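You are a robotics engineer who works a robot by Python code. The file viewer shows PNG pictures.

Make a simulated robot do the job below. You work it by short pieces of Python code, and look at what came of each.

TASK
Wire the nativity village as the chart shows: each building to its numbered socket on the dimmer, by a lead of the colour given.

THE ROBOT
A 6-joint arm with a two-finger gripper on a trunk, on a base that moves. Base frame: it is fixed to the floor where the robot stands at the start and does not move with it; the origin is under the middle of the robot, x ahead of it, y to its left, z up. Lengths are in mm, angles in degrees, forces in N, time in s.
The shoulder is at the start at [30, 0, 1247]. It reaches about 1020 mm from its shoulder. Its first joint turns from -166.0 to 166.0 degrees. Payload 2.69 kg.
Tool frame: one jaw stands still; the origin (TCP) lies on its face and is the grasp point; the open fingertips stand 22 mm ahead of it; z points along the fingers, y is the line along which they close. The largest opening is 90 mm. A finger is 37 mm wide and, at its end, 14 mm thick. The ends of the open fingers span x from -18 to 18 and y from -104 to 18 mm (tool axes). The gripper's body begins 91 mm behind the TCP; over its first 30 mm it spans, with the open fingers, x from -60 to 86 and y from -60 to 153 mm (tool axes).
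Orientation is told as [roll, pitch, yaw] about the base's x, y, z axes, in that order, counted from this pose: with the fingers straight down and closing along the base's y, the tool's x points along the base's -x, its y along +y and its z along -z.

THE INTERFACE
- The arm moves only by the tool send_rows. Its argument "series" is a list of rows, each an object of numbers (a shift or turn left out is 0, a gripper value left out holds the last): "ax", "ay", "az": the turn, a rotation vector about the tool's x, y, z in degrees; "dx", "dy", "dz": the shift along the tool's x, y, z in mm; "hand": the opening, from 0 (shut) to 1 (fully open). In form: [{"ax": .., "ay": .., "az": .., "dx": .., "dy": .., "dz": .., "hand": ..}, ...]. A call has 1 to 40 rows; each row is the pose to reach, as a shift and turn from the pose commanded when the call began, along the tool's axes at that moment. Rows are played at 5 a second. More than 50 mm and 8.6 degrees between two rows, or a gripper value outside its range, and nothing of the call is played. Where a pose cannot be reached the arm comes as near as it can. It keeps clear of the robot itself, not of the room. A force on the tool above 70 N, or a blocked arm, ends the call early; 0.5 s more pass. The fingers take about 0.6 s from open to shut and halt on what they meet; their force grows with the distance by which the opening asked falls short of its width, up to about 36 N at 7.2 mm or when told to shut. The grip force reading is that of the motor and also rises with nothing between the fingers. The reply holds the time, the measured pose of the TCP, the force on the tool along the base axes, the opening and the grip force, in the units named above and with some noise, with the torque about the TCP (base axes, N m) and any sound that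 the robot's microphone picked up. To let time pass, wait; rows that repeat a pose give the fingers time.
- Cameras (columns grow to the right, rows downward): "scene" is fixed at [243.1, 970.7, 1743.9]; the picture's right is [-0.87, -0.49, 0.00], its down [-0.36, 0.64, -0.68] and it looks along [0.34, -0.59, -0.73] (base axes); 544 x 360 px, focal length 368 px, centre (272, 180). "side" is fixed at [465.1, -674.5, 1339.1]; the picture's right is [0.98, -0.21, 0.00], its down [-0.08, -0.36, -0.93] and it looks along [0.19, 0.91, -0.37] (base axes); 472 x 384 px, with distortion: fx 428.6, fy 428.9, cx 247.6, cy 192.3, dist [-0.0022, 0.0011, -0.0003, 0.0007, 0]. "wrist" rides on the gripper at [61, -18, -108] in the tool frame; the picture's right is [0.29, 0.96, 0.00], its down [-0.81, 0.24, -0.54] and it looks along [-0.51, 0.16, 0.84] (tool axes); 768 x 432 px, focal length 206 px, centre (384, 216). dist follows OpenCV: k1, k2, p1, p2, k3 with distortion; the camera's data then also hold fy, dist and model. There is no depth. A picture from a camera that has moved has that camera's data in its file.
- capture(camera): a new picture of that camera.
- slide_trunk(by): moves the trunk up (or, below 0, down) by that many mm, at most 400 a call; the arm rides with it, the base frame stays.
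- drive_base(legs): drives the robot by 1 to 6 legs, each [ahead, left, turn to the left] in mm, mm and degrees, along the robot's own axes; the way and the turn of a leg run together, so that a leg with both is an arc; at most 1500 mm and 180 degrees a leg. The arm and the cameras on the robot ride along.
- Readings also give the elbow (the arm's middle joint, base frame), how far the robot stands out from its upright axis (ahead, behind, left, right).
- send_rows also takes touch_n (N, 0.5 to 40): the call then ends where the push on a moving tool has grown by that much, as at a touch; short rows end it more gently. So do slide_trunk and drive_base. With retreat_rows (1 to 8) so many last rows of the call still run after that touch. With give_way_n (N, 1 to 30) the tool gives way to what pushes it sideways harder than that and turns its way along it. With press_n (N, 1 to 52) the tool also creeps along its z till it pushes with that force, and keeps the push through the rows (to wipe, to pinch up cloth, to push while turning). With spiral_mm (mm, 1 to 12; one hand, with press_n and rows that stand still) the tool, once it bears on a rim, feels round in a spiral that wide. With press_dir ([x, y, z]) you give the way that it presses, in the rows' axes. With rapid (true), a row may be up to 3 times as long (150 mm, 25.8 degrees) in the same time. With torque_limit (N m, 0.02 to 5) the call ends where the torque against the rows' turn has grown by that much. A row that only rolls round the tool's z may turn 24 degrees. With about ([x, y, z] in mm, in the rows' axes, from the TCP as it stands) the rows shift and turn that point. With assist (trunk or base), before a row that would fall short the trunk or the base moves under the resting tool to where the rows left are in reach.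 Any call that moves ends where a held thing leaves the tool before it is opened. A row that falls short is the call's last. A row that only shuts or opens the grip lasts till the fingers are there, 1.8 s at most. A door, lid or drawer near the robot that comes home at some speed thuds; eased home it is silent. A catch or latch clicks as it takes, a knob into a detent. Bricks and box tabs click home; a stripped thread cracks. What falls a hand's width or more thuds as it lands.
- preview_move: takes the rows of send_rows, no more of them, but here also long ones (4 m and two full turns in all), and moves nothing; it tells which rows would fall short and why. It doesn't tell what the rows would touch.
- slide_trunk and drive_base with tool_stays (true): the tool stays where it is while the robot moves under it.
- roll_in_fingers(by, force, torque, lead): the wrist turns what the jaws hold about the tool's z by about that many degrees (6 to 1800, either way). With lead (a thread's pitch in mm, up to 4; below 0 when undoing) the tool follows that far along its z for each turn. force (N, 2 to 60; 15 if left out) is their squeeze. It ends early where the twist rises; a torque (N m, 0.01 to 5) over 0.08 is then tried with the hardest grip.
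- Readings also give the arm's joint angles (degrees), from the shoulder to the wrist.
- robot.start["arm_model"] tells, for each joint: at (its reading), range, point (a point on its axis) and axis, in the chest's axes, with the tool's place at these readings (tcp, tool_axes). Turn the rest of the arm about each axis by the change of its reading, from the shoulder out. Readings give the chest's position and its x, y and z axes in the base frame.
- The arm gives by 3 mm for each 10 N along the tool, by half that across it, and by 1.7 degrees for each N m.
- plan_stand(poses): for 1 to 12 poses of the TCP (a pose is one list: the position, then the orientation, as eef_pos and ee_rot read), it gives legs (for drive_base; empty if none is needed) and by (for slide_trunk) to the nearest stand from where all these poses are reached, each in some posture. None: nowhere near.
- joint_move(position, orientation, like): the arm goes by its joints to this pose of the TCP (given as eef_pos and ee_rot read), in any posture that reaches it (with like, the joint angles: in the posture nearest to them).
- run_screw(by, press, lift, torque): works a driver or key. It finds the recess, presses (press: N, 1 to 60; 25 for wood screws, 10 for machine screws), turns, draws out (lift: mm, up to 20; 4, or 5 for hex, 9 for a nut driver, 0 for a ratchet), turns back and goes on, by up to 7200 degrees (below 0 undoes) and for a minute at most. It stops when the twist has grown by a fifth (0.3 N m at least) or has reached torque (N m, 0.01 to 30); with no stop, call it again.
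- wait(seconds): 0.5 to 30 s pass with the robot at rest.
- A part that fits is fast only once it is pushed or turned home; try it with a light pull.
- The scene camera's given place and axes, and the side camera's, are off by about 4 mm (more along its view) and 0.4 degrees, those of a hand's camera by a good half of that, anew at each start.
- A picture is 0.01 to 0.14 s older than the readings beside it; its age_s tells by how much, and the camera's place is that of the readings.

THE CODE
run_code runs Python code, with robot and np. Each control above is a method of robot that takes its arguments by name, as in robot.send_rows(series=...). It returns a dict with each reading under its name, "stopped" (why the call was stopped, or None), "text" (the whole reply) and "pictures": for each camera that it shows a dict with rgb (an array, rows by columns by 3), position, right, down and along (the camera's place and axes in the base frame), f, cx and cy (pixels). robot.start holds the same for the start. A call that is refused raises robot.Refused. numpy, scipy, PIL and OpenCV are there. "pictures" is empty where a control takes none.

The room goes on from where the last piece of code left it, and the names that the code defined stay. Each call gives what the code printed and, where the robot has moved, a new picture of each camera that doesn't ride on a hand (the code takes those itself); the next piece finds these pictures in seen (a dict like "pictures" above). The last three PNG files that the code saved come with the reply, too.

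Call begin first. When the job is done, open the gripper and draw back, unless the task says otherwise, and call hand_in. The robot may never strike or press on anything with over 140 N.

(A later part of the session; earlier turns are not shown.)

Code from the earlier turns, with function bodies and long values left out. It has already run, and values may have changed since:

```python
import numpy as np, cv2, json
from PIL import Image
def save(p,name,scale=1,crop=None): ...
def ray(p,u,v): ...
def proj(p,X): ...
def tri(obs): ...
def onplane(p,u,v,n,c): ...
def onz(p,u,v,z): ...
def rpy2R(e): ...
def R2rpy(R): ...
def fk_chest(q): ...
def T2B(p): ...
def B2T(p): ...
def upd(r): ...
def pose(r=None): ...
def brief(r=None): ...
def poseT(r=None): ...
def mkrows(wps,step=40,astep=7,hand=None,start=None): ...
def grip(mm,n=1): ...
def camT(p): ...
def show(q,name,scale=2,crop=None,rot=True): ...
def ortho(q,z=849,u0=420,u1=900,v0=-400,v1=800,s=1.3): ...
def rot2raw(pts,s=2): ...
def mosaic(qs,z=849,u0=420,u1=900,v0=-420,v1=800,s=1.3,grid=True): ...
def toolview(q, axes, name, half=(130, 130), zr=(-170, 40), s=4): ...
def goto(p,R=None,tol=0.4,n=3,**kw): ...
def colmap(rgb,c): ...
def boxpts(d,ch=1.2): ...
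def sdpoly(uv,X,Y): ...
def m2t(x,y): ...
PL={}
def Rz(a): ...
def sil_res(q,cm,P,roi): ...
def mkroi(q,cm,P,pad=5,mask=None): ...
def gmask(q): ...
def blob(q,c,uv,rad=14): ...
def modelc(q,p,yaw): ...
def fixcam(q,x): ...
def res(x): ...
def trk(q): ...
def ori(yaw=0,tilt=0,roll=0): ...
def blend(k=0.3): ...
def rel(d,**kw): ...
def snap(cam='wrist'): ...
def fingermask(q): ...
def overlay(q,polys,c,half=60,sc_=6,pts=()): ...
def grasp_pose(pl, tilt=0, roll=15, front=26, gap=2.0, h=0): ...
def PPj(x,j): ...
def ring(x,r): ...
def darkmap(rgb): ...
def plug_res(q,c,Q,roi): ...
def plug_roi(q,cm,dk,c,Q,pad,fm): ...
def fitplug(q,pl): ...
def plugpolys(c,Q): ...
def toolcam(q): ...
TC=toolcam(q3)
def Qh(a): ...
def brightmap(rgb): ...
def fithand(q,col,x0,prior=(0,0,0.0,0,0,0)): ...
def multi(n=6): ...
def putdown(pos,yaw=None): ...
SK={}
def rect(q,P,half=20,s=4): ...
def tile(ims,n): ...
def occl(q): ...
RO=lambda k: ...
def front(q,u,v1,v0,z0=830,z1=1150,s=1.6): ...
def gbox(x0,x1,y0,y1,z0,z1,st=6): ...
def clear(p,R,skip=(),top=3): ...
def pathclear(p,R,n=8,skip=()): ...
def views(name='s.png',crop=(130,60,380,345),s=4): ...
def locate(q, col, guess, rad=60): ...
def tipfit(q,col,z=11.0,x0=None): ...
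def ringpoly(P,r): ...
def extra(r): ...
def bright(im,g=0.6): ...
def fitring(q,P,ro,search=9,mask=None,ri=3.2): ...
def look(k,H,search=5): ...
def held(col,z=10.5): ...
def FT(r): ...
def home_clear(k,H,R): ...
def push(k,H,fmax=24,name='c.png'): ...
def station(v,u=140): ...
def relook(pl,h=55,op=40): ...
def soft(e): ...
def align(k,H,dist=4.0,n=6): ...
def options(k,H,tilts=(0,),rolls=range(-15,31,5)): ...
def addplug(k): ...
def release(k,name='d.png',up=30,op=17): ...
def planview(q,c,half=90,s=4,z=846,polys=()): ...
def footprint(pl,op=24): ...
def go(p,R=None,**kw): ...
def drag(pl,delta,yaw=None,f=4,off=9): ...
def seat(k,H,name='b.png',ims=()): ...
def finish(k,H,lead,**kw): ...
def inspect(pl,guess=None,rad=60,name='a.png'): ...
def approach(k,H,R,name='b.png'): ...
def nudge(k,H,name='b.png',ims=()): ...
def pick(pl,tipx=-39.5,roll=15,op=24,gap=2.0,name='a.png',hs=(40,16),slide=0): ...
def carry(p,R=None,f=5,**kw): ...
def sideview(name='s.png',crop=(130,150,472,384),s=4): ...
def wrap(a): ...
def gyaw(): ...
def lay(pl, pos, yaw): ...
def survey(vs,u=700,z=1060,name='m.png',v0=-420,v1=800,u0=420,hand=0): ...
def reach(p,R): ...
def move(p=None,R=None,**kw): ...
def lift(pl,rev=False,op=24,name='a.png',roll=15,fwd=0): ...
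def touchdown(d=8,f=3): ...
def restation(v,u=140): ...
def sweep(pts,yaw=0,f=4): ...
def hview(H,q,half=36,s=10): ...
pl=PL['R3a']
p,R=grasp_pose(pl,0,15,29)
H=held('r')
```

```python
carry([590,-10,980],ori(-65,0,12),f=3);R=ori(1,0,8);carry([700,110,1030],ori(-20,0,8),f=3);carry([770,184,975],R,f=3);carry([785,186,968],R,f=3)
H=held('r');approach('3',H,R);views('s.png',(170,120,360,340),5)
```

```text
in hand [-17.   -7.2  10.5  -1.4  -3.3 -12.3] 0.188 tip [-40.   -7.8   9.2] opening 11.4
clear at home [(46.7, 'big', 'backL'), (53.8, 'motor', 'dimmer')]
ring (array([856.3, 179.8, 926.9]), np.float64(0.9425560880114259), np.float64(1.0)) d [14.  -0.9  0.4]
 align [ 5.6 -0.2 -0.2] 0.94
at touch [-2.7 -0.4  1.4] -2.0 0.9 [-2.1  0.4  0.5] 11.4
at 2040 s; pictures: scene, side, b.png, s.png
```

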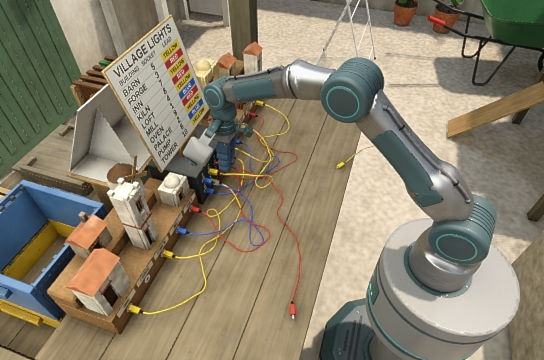

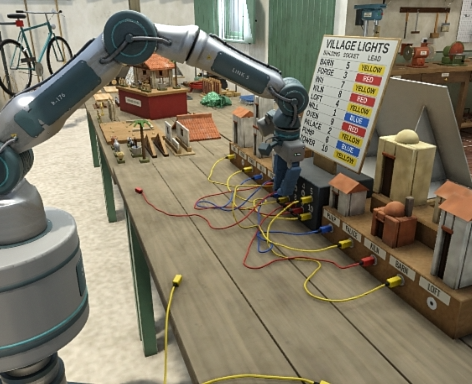

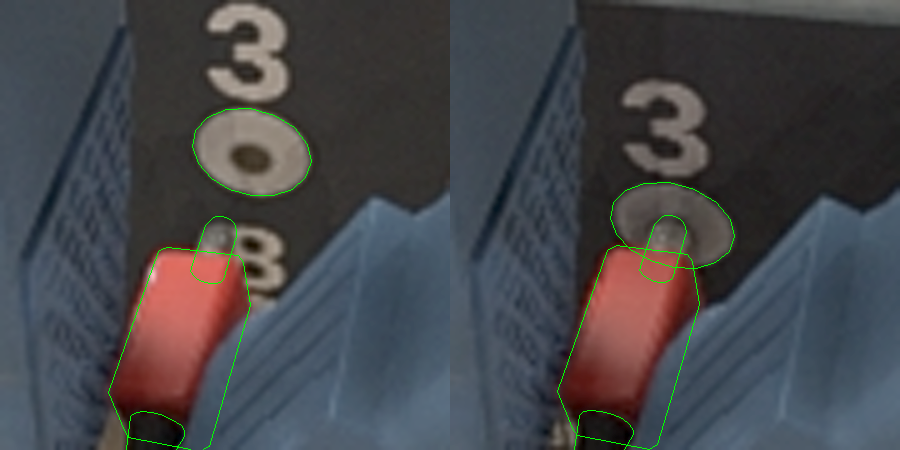

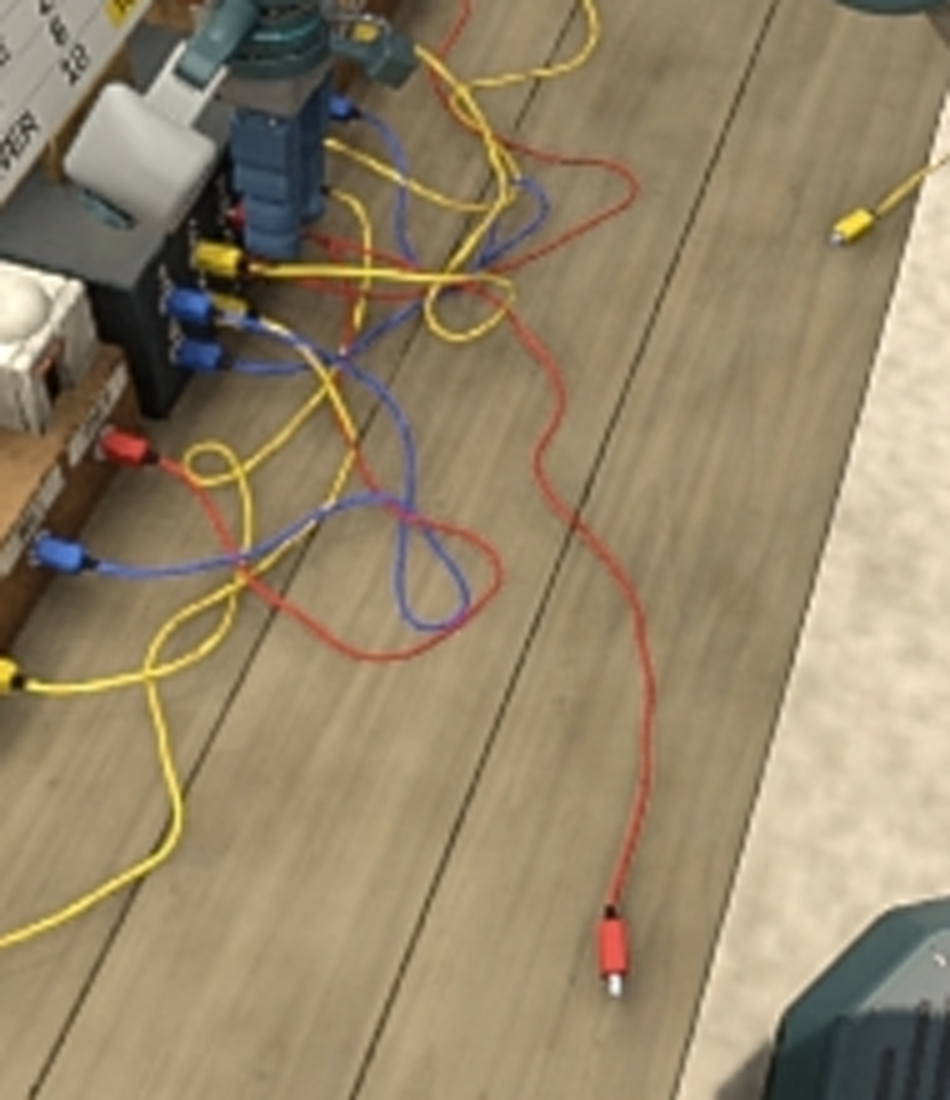

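```python
if finish('3',H,'R3a'):
    rel([-50,0,30]);move([680,300,1040],ori(0,0,0),hand=0.3)
    station(330,70)
    pl=PL['R3b'];inspect(pl,[495,530],30,name='b.png')
    options('FORGE',dict(tip=np.array([-40.,-7.8,10.5])),(0,3,5,7),range(-20,41,5))
```

```text
push 3.4:4/0/-1 4.0:5/-1/-1 5.4:8/1/1 5.8:8/-1/1 7.4:9/-0/2 8.2:9/-1/1 11.0:10/-0/1 ['heard: snap'] 11.0:14/-0/3 11.1:16/-1/3 11.3:21/-0/3 op 11.4 snapped True
pull [ 6.7 -0.2 -2.7] depth 11.2 []
3 done
base [ 72.2 328.5   0. ] 11.7 None
t 2056.2 T [ 613.4  326.4 1042.9] rpyT [ 0.1 -0.2 -0. ] F [ 0.1 -0.3  0.1] open 26.5 0.2 q [ 0.9 17.9  0.  99.9  0.  62.  -0.3] stop None
seen [(array([495. , 528.1, 848.6]), 110, np.float64(0.16))]
clear [(263.4, 'mov', 'plugTOWER'), (265.2, 'motor', 'plugTOWER')]
FORGE tilt 0 -20:-2 block/INN | -15:-2 block/INN | -10:-4 big/INN | -5:-13 big/INN | 0:-17 big/INN | 5:-17 big/INN | 10:-17 big/INN | 15:-17 big/INN | 20:-13 big/INN | 25:-9 big/INN | 30:-6 big/INN | 35:-1 big/INN | 40:-1 block/TOWER
FORGE tilt 3 -20:4 block/INN | -15:4 block/INN | -10:-3 big/INN | -5:-10 big/INN | 0:-10 big/INN | 5:-10 big/INN | 10:-10 big/INN | 15:-10 big/INN | 20:-10 big/INN | 25:-8 big/INN | 30:-2 big/INN | 35:2 big/INN | 40:-1 mov/plugTOWER
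FORGE tilt 5 -20:7 block/INN | -15:5 big/INN | -10:-3 big/INN | -5:-5 big/INN | 0:-5 big/INN | 5:-5 big/INN | 10:-5 big/INN | 15:-5 big/INN | 20:-5 big/INN | 25:-5 big/INN | 30:-0 big/INN | 35:3 big/INN | 40:-2 mov/plugTOWER
FORGE tilt 7 -20:11 block/INN | -15:6 big/INN | -10:-0 big/INN | -5:-0 big/INN | 0:-0 big/INN | 5:-0 big/INN | 10:-0 big/INN | 15:-0 big/INN | 20:-0 big/INN | 25:-0 big/INN | 30:-0 big/INN | 35:4 mov/plugTOWER | 40:-3 mov/plugTOWER
at 2059 s; pictures: scene, side, c.png, d.png, b.png
```

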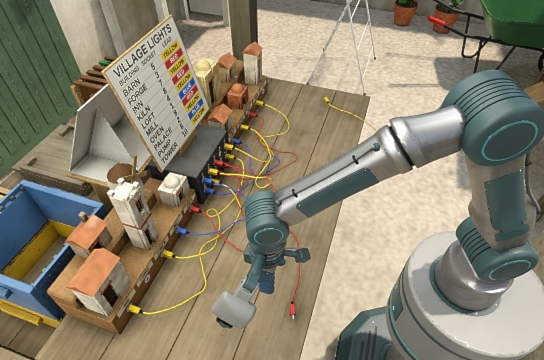

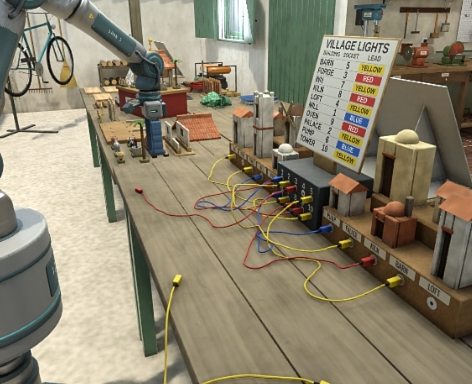

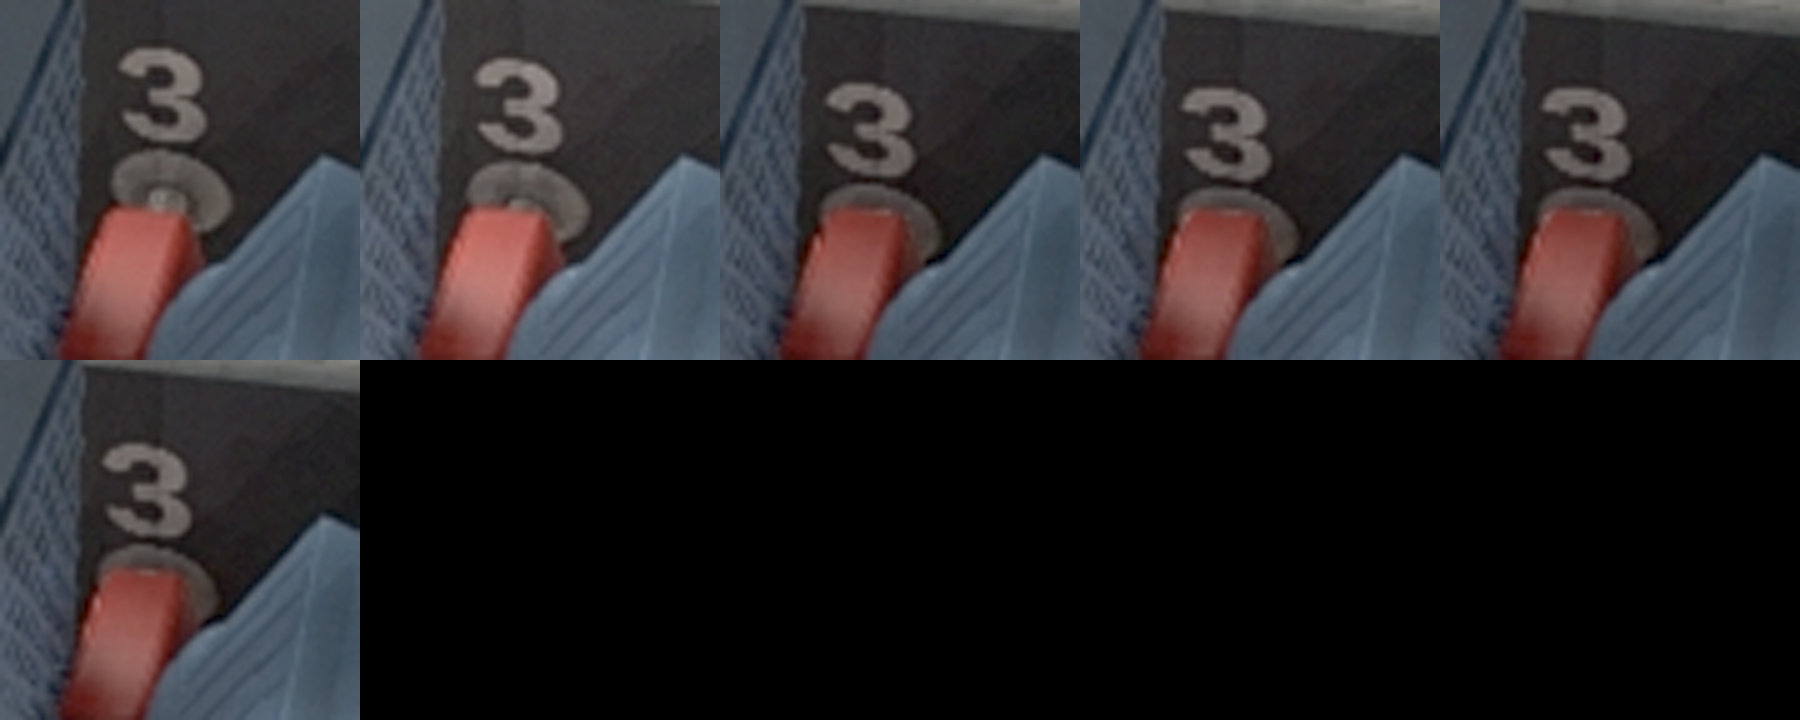

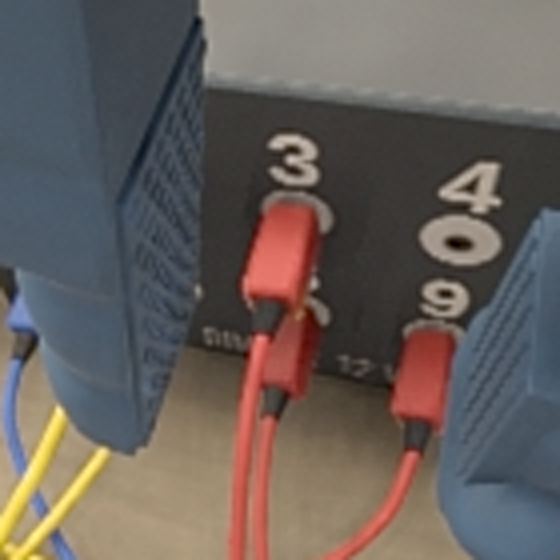

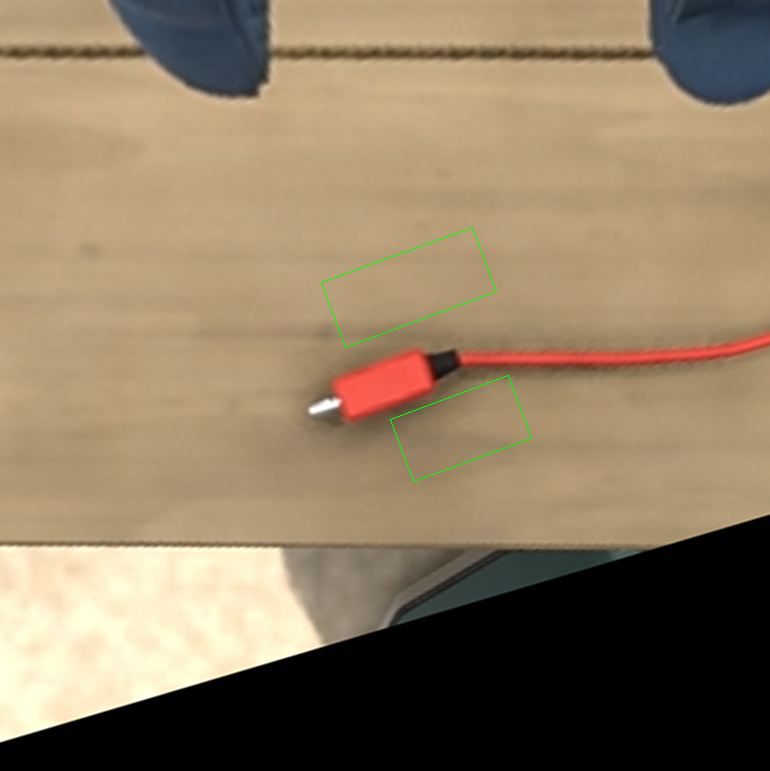

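```python
p,R=grasp_pose(pl,0,15,29);go(p+[0,0,90],R,hand=24/90)
pick(pl,tipx=-40)
H=held('r')
for ro in (-16,-19,-22,-25):
    R=ori(0,4,ro);print(ro,clear(SK['FORGE']+[8,0,0]-R@H['tip'],R,top=6))
```

```text
fit [497.3 525.  848.6] 109.2 0.155 d [ 2.3 -3.1  0. ]
fit [497.3 524.9 848.6] 109.3 0.16 d [ 0.1 -0.1  0. ]
touchdown 862.9 0.0
 more 863.2 0.5
 more 860.0 -0.5
 more 859.9 0.7
z 863.3 859.9 trim -1.1 opening 11.7 11.7 35.6
in hand [-18.5  -7.9  10.5  -4.3  -3.4 -13.5] 0.188 tip [-41.4  -9.6   9.1] opening 11.7
-16 [(6.3, 'block', 'INN'), (8.0, 'big', 'INN'), (11.3, 'mov', 'platL'), (15.9, 'fix', 'platL'), (21.0, 'flange', 'INN'), (25.4, 'motor', 'INN')]
-19 [(6.3, 'block', 'INN'), (11.3, 'mov', 'platL'), (12.5, 'big', 'INN'), (15.9, 'fix', 'platL'), (21.0, 'flange', 'INN'), (25.4, 'motor', 'INN')]
-22 [(6.3, 'block', 'INN'), (11.3, 'mov', 'platL'), (15.9, 'fix', 'platL'), (16.6, 'big', 'INN'), (21.0, 'flange', 'INN'), (25.4, 'motor', 'INN')]
-25 [(6.3, 'block', 'INN'), (11.3, 'mov', 'platL'), (15.9, 'fix', 'platL'), (19.9, 'big', 'INN'), (21.0, 'flange', 'INN'), (25.4, 'motor', 'INN')]
at 2078 s; pictures: scene, side, a.png
```

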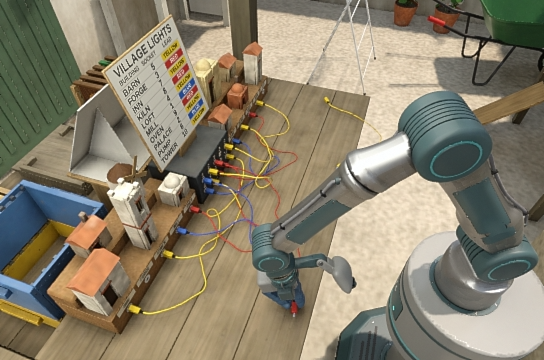

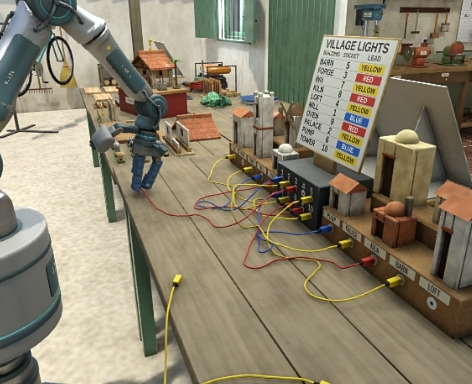

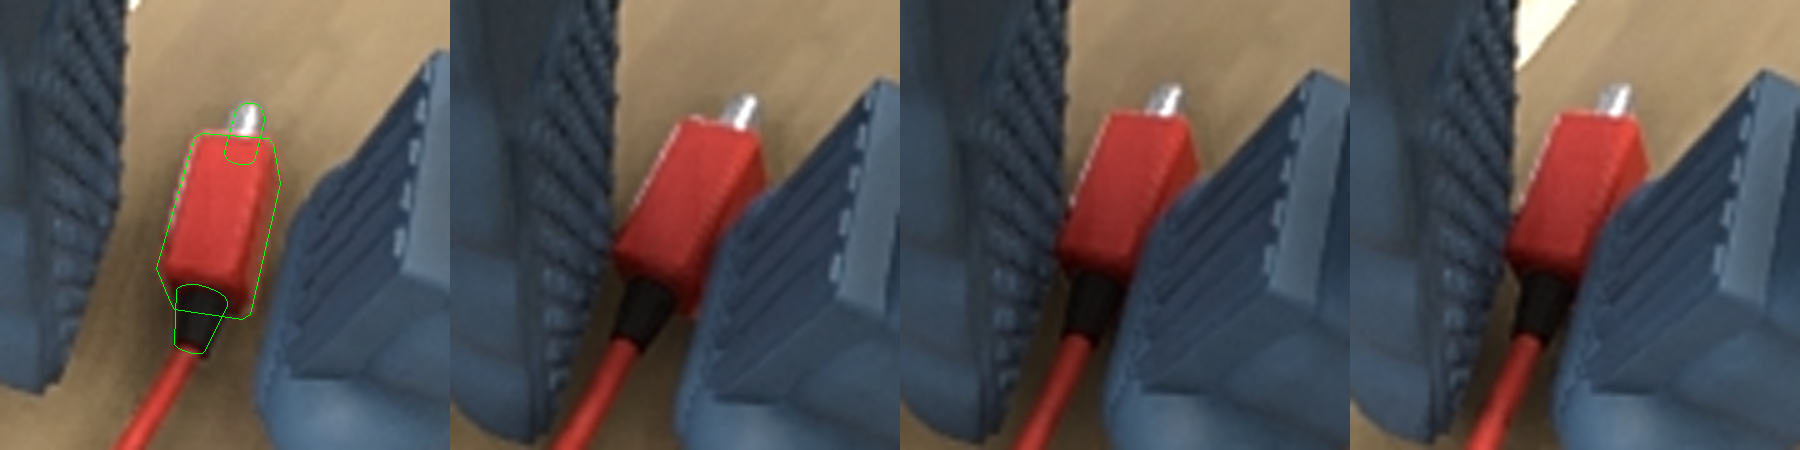

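```python
carry([560,520,960],ori(80,0,10),f=3);carry([660,540,1000],ori(20,2,0),f=3)
restation(420,140)
R=ori(2.5,3,-20);carry([740,582,950],R,f=3);carry([765,585,915],R,f=3)
H=held('r');views('s.png',(130,130,340,340),5);approach('FORGE',H,R)
```

```text
base [132.  421.1   0. ] 11.7 None
t 2090.5 T [ 659.2  540.  1000.7] rpyT [-0.1 -2.2 20.4] F [ 0.5  0.2 -0.2] open 11.2 35.7 q [-12.9  18.4   0.  106.1   0.2  53.2  -6.8] stop None
in hand [-18.5  -7.3  10.5  -2.7  -2.7  -9.4] 0.138 tip [-41.5  -8.4   9.4] opening 11.2
clear at home [(6.0, 'block', 'INN'), (13.8, 'big', 'INN')]
ring (array([868.1, 579.6, 878.8]), np.float64(0.9372111744462455), np.float64(0.9795407098121086)) d [12.1 -0.4  1.4]
 align [ 7.  -0.6 -0.4] 0.93
at touch [ 0.9 -0.4 -0.1] 1.0 0.91 [-1.6  0.5 -0.6] 11.2
at 2103 s; pictures: scene, side, s.png, b.png
```

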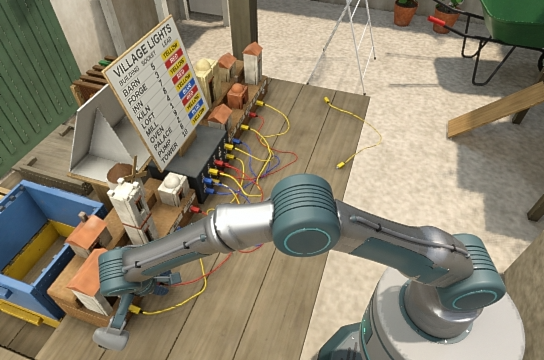

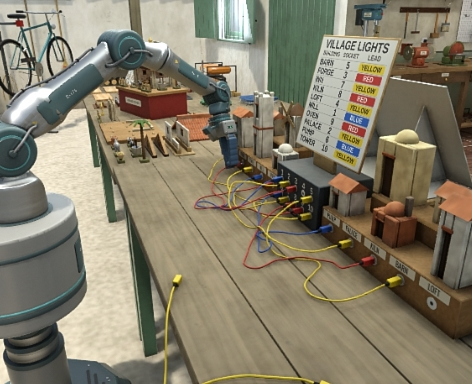

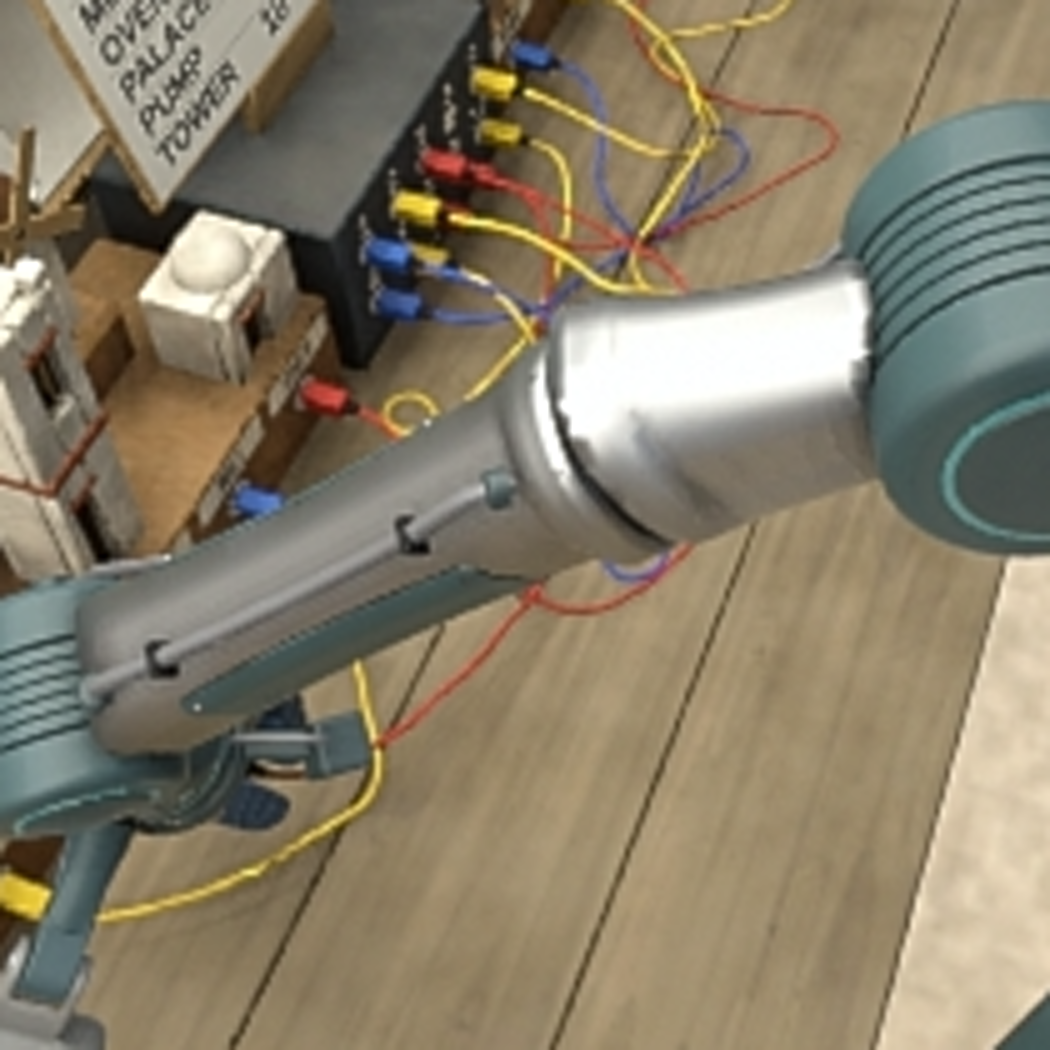

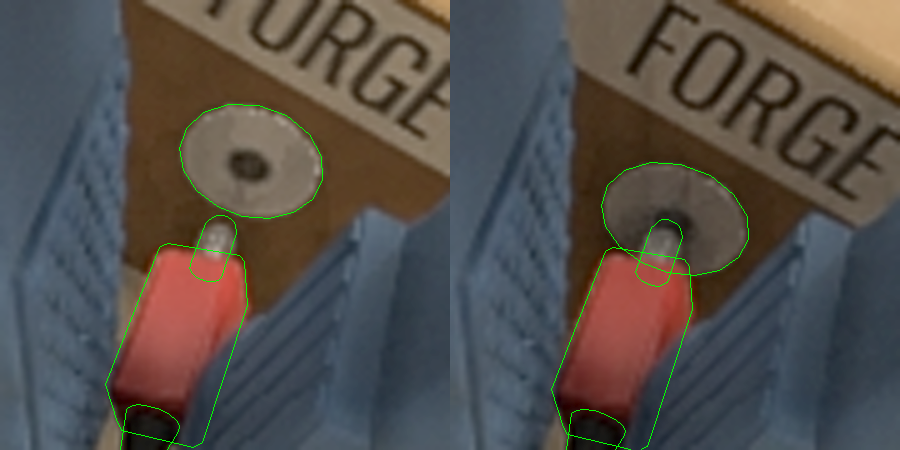

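```python
H['dz']=0.4
finish('FORGE',H,'R3b')
```

```text
push -1.2:5/1/1 -1.2:6/-0/0 -1.1:9/0/0 -1.0:13/1/-0 -0.0:22/1/2 op 11.2 snapped False
pull [-3.6  0.4 -0.2] depth -0.4 []
FORGE NOT done
at 2107 s; pictures: scene, side, c.png
```

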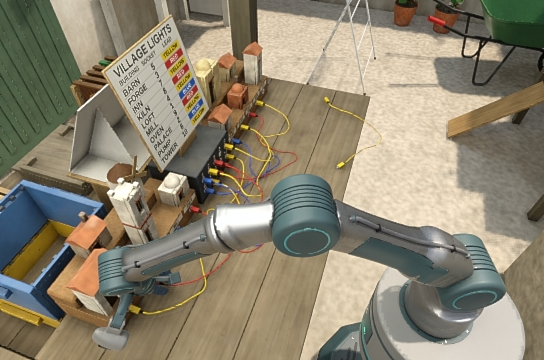

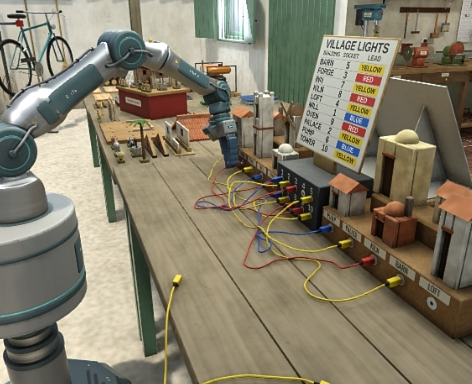

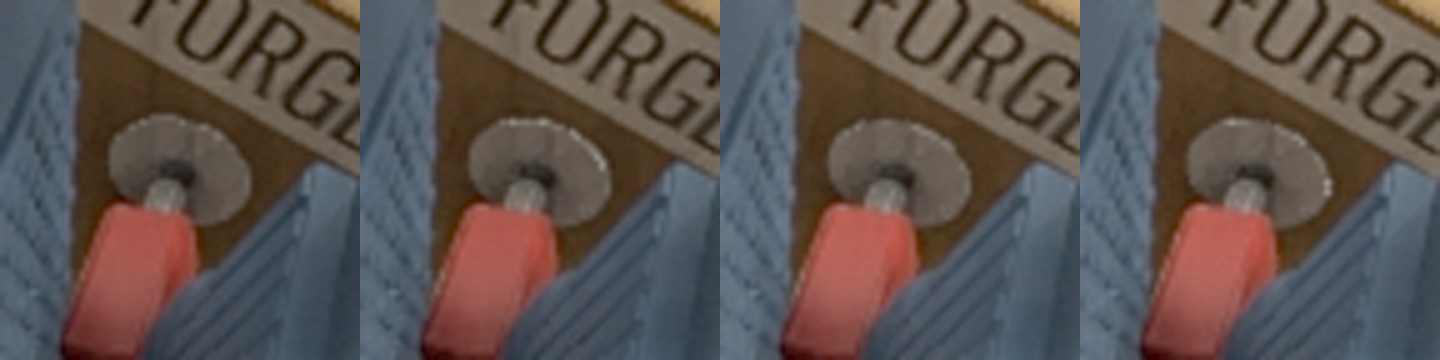

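```python
rel([-3.5,0,0],k=0,margin=None);rel([0,0.4,2.0],k=0,margin=None,rep=1)
r=rel([6,0,0],step=1,touch_n=3.5,k=0,margin=None)
d,im,f,q=look('FORGE',H,4);print(d,FT(r),(poseT()[0]+poseT()[1]@H['tip']-SK['FORGE']))
Image.fromarray(np.hstack([im,bright(overlay(q,[],proj(TC,H['tip']),22.5,10))])).save('b.png')
```

```text
[-2.1 -0.7 -1.6] [-0.8 -1.9  2.5] [ 1.5 -0.6  3. ]
Traceback (most recent call last):
  File "code164", line 4, in <module>
    Image.fromarray(np.hstack([im,bright(overlay(q,[],proj(TC,H['tip']),22.5,10))])).save('b.png')
                                         ~~~~~~~^^^^^^^^^^^^^^^^^^^^^^^^^^^^^^^^
  File "code15", line 21, in overlay
    im=cv2.resize(q['rgb'][y0:y0+2*half,x0:x0+2*half],None,fx=sc_,fy=sc_,interpolation=cv2.INTER_CUBIC)
                  ~~~~~~~~^^^^^^^^^^^^^^^^^^^^^^^^^^^
TypeError: slice indices must be integers or None or have an __index__ method
at 2110 s; pictures: scene, side
```

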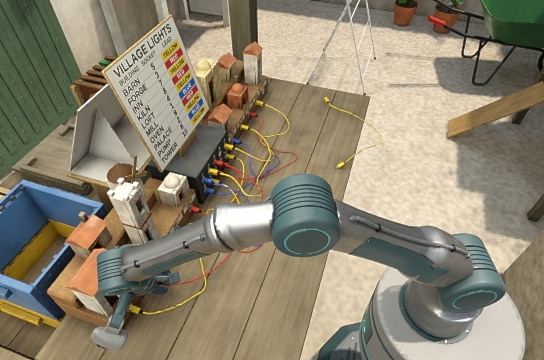

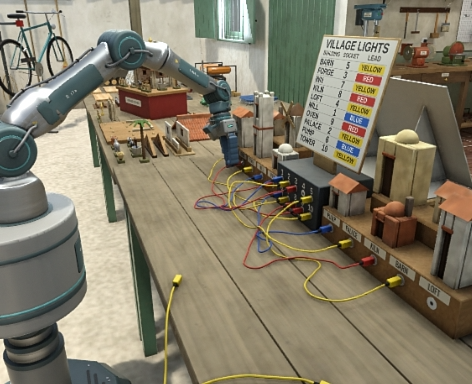

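```python
Image.fromarray(np.hstack([im,bright(overlay(q,[],proj(TC,H['tip']),25,9))])).save('b.png')
```

```text
at 2110 s; pictures: b.png
```

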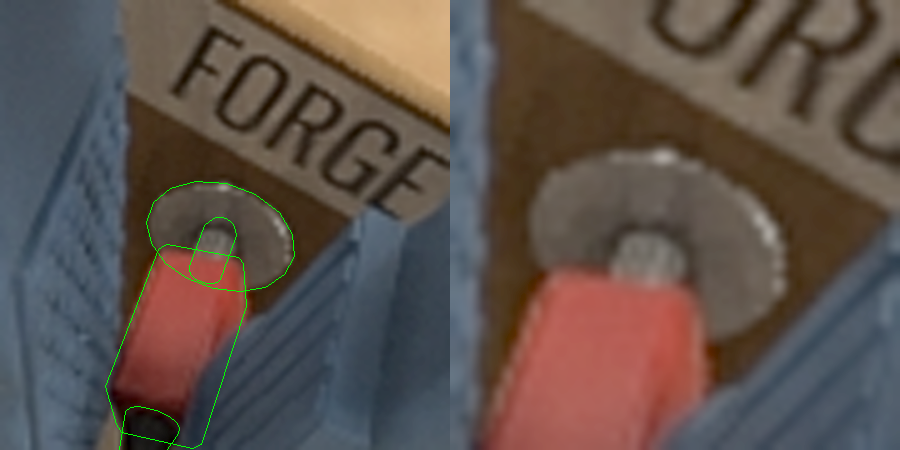

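```python
H['dz']=0
finish('FORGE',H,'R3b')
```

```text
push 1.8:4/-2/2 2.9:5/-2/0 3.6:7/-1/2 4.1:10/-0/1 4.5:11/-1/2 6.1:9/0/2 7.3:10/-0/2 ['heard: snap'] 8.1:11/2/3 8.2:15/1/4 8.2:15/1/4 9.5:21/1/2 op 11.2 snapped True
pull [ 5.7  0.5 -3.3] depth 9.4 []
FORGE done
at 2123 s; pictures: scene, side, c.png, d.png
```

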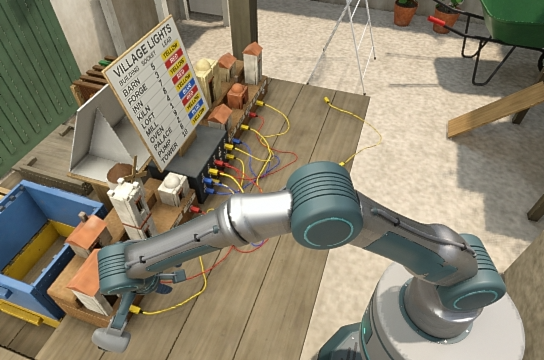

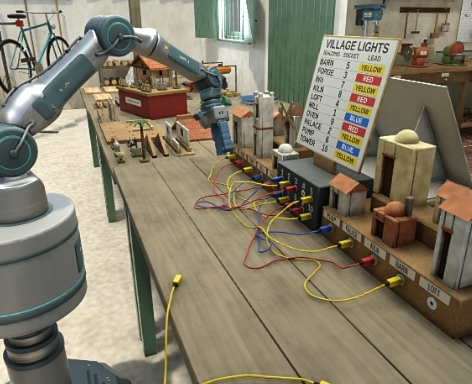

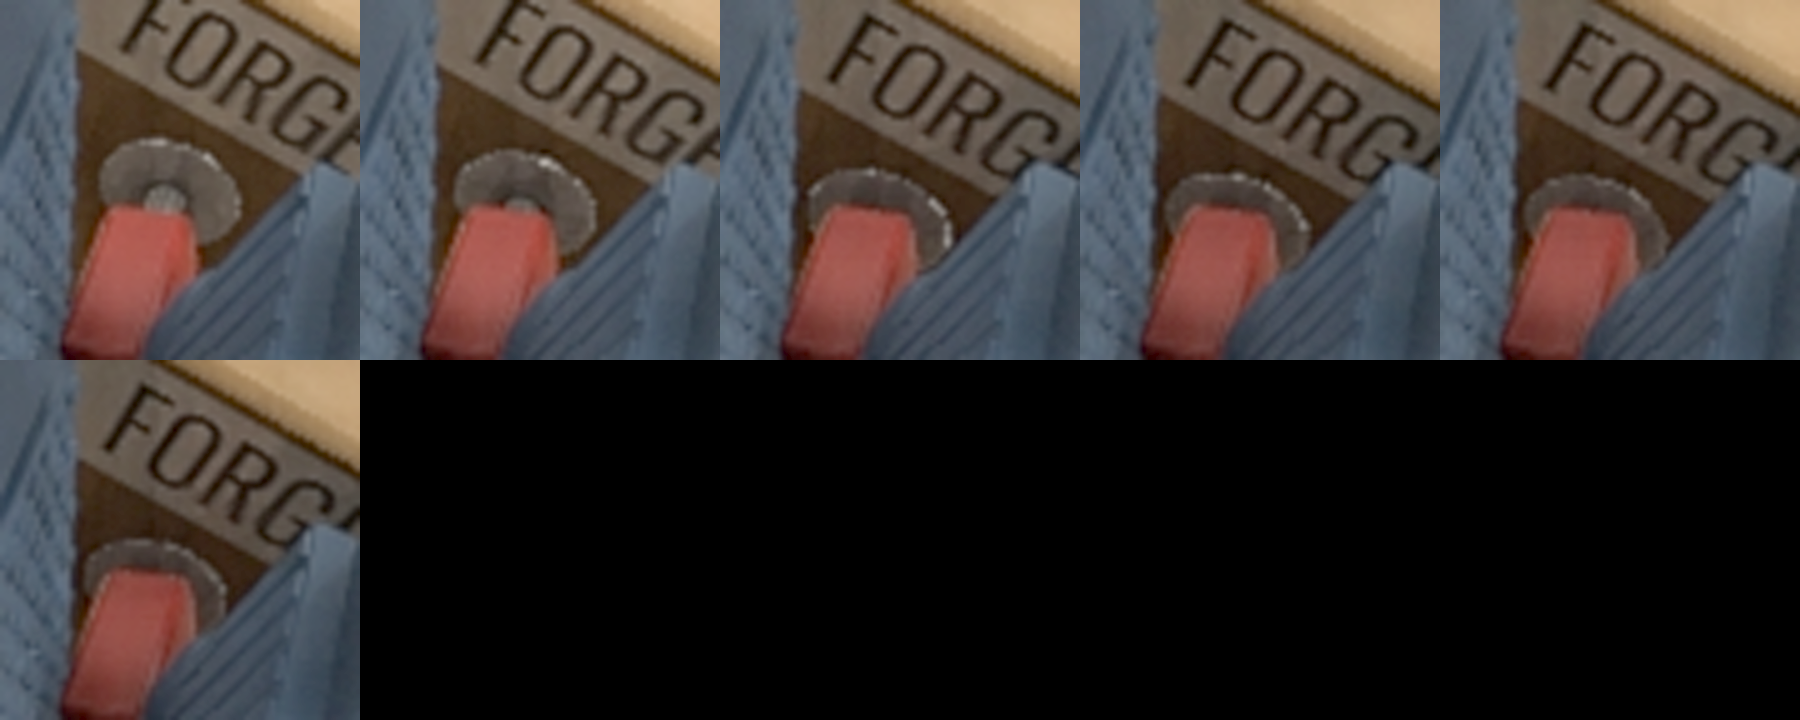

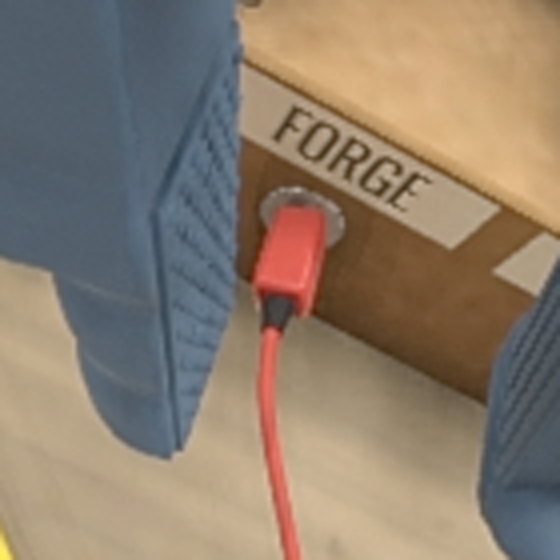

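```python
rel([-60,0,20]);move([680,560,1040],ori(0,0,0),hand=0.3)
station(420,60);station(20,60)
pl=PL['Y4b'];inspect(pl,[483,-10],30,name='b.png')
```

```text
base [ 62.5 414.3   0. ] 11.9 None
t 2126.5 T [ 610.9  560.4 1041. ] rpyT [ 0.2 -0.   0.3] F [-0.8  0.2 -0.8] open 27.1 0.2 q [-14.5  20.4   0.   96.2   0.3  63.1  14.8] stop None
base [57.8 32.4  0. ] 11.7 None
t 2129.1 T [ 608.   167.9 1040.9] rpyT [ 0.3  0.  -0. ] F [-0.2 -0.8 -0.6] open 27.1 0.0 q [-14.4  20.4   0.   96.2   0.3  63.1  14.7] stop None
seen [(array([481.6, -12.3, 848.6]), 59, np.float64(0.21))]
clear [(288.9, 'mov', 'plugPALACE'), (289.1, 'motor', 'plugPALACE')]
at 2130 s; pictures: scene, side, b.png
```

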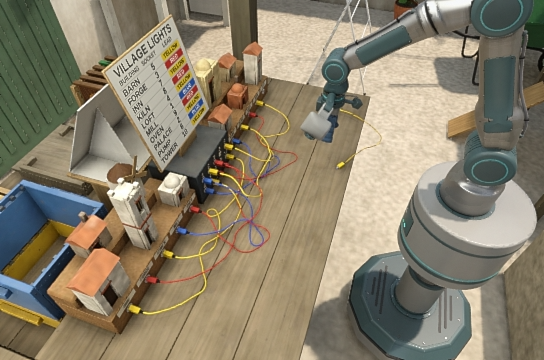

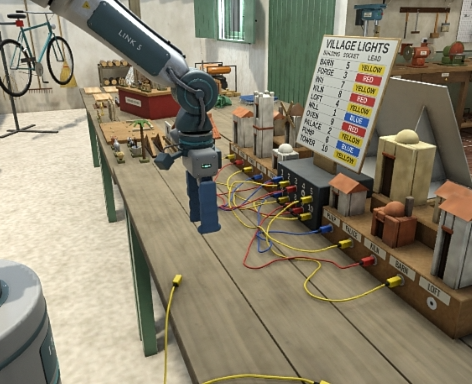

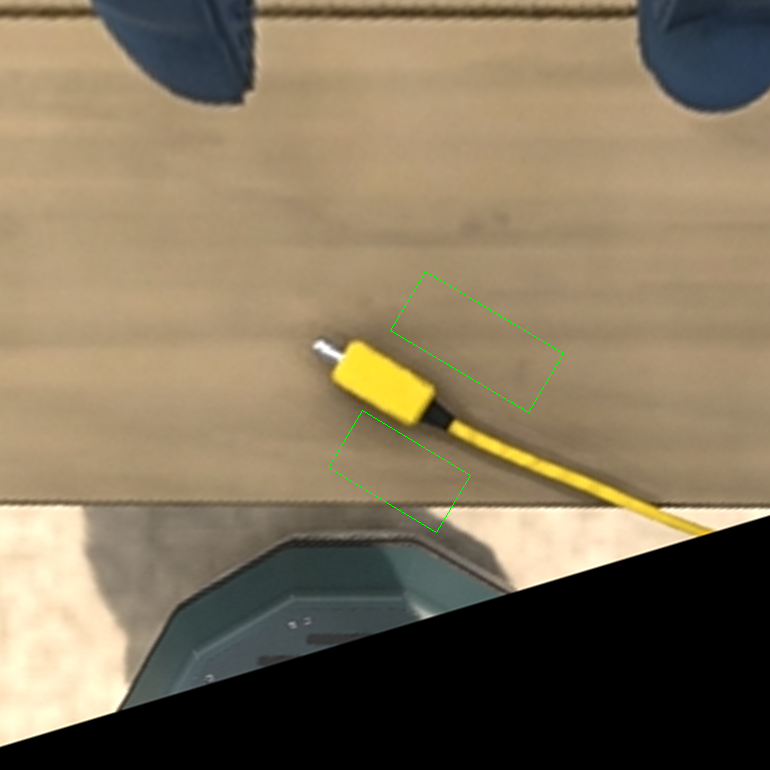

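```python
drag(pl,[85,50]);pl['p']=pl['p']-[12,7,0]
inspect(pl,None,45,name='b.png')
```

```text
touch z 875.2
t 2142.8 T [567.2  37.5 875. ] rpyT [ -0.    0.6 -30.9] F [-1.5  1.1  4.3] open 9.2 0.1 q [ -0.3  26.9   0.  116.4   0.4  37.   31.5] stop None
seen [(array([547.3,  30.6, 848.6]), 44, np.float64(0.21))]
clear [(235.9, 'motor', 'plugPUMP'), (237.5, 'motor', 'plugPALACE')]
at 2145 s; pictures: scene, side, b.png
```

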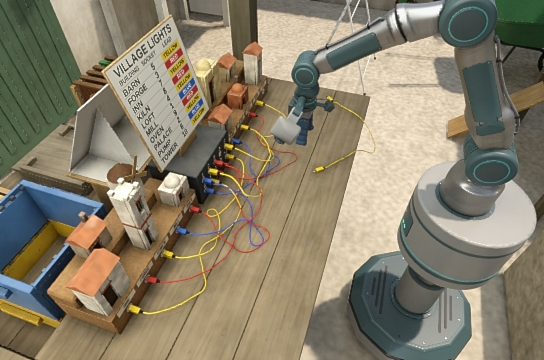

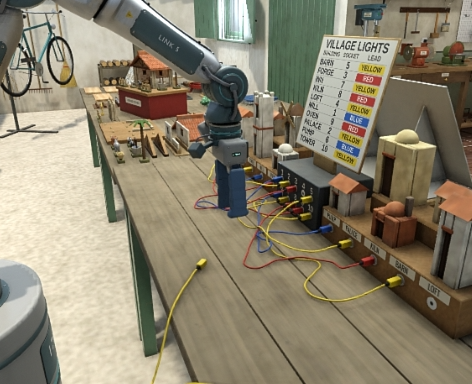

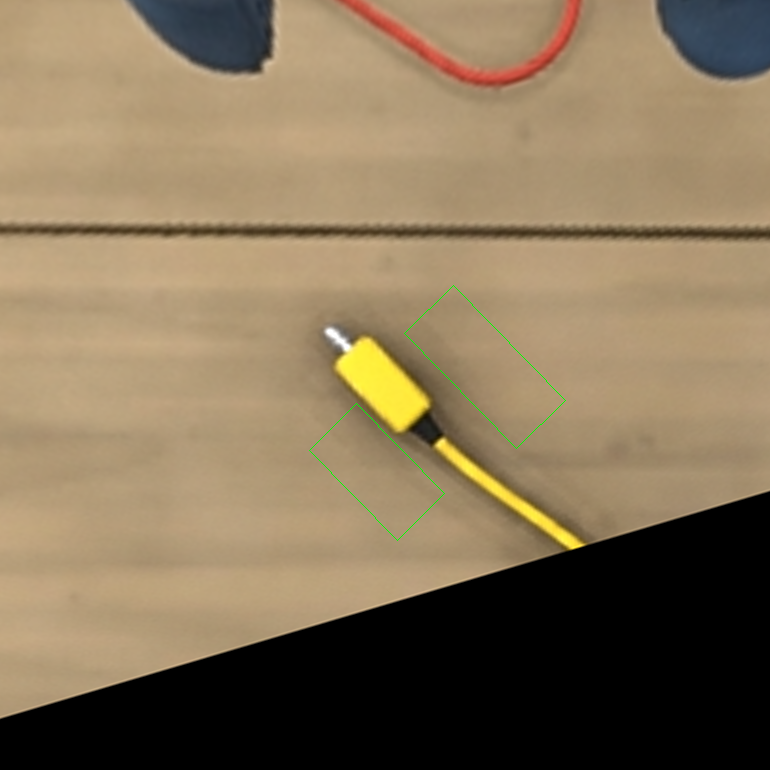

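```python
p,R=grasp_pose(pl,0,15,29);go(p+[0,0,90],R,hand=24/90)
pick(pl,tipx=-39.5)
H=held('y');options('4',H,(0,),range(-12,13,3))
carry([600,50,940],ori(35,0,10),f=3);carry([660,90,990],ori(20,0,5),f=3);restation(60,140)
R=ori(1,0,-3);carry([760,145,985],R,f=3);carry([785,147,968],R,f=3)
H=held('y');q=snap();Image.fromarray(np.hstack([hview(H,q),overlay(q,[],proj(TC,H['tip']),36,10)])).save('b.png');views('s.png',(190,70,400,280),5)
```

```text
fit [546.5  29.  848.6] 44.8 0.19 d [-0.9 -1.5  0. ]
fit [546.4  29.5 848.6] 44.1 0.197 d [-0.   0.5  0. ]
touchdown 859.8 1.3
 more 859.8 0.1
 more 859.8 5.6
z 863.7 859.8 trim -1.1 opening 11.6 11.6 36.5
in hand [-15.1  -7.2  10.5  -0.2   2.5 -14.3] 0.193 tip [-38.1  -7.2  11.5] opening 11.6
4 tilt 0 -12:5 fix/plug3 | -9:5 fix/plug3 | -6:5 fix/plug3 | -3:6 mov/plug5 | 0:5 mov/plug5 | 3:5 mov/plug5 | 6:4 mov/plug5 | 9:4 mov/plug5 | 12:3 mov/plug5
base [141.1  59.    0. ] 11.7 None
t 2173.3 T [660.7  91.4 989.7] rpyT [ 4.8  0.2 20.3] F [ 0.6  0.7 -0.1] open 11.6 35.7 q [ -1.3  18.4   0.  108.    5.5  55.2 -21.7] stop None
in hand [-16.1  -7.2  10.5  -1.9  -4.1 -14.3] 0.196 tip [-39.1  -8.    8.9] opening 11.6
at 2181 s; pictures: scene, side, a.png, b.png, s.png
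```

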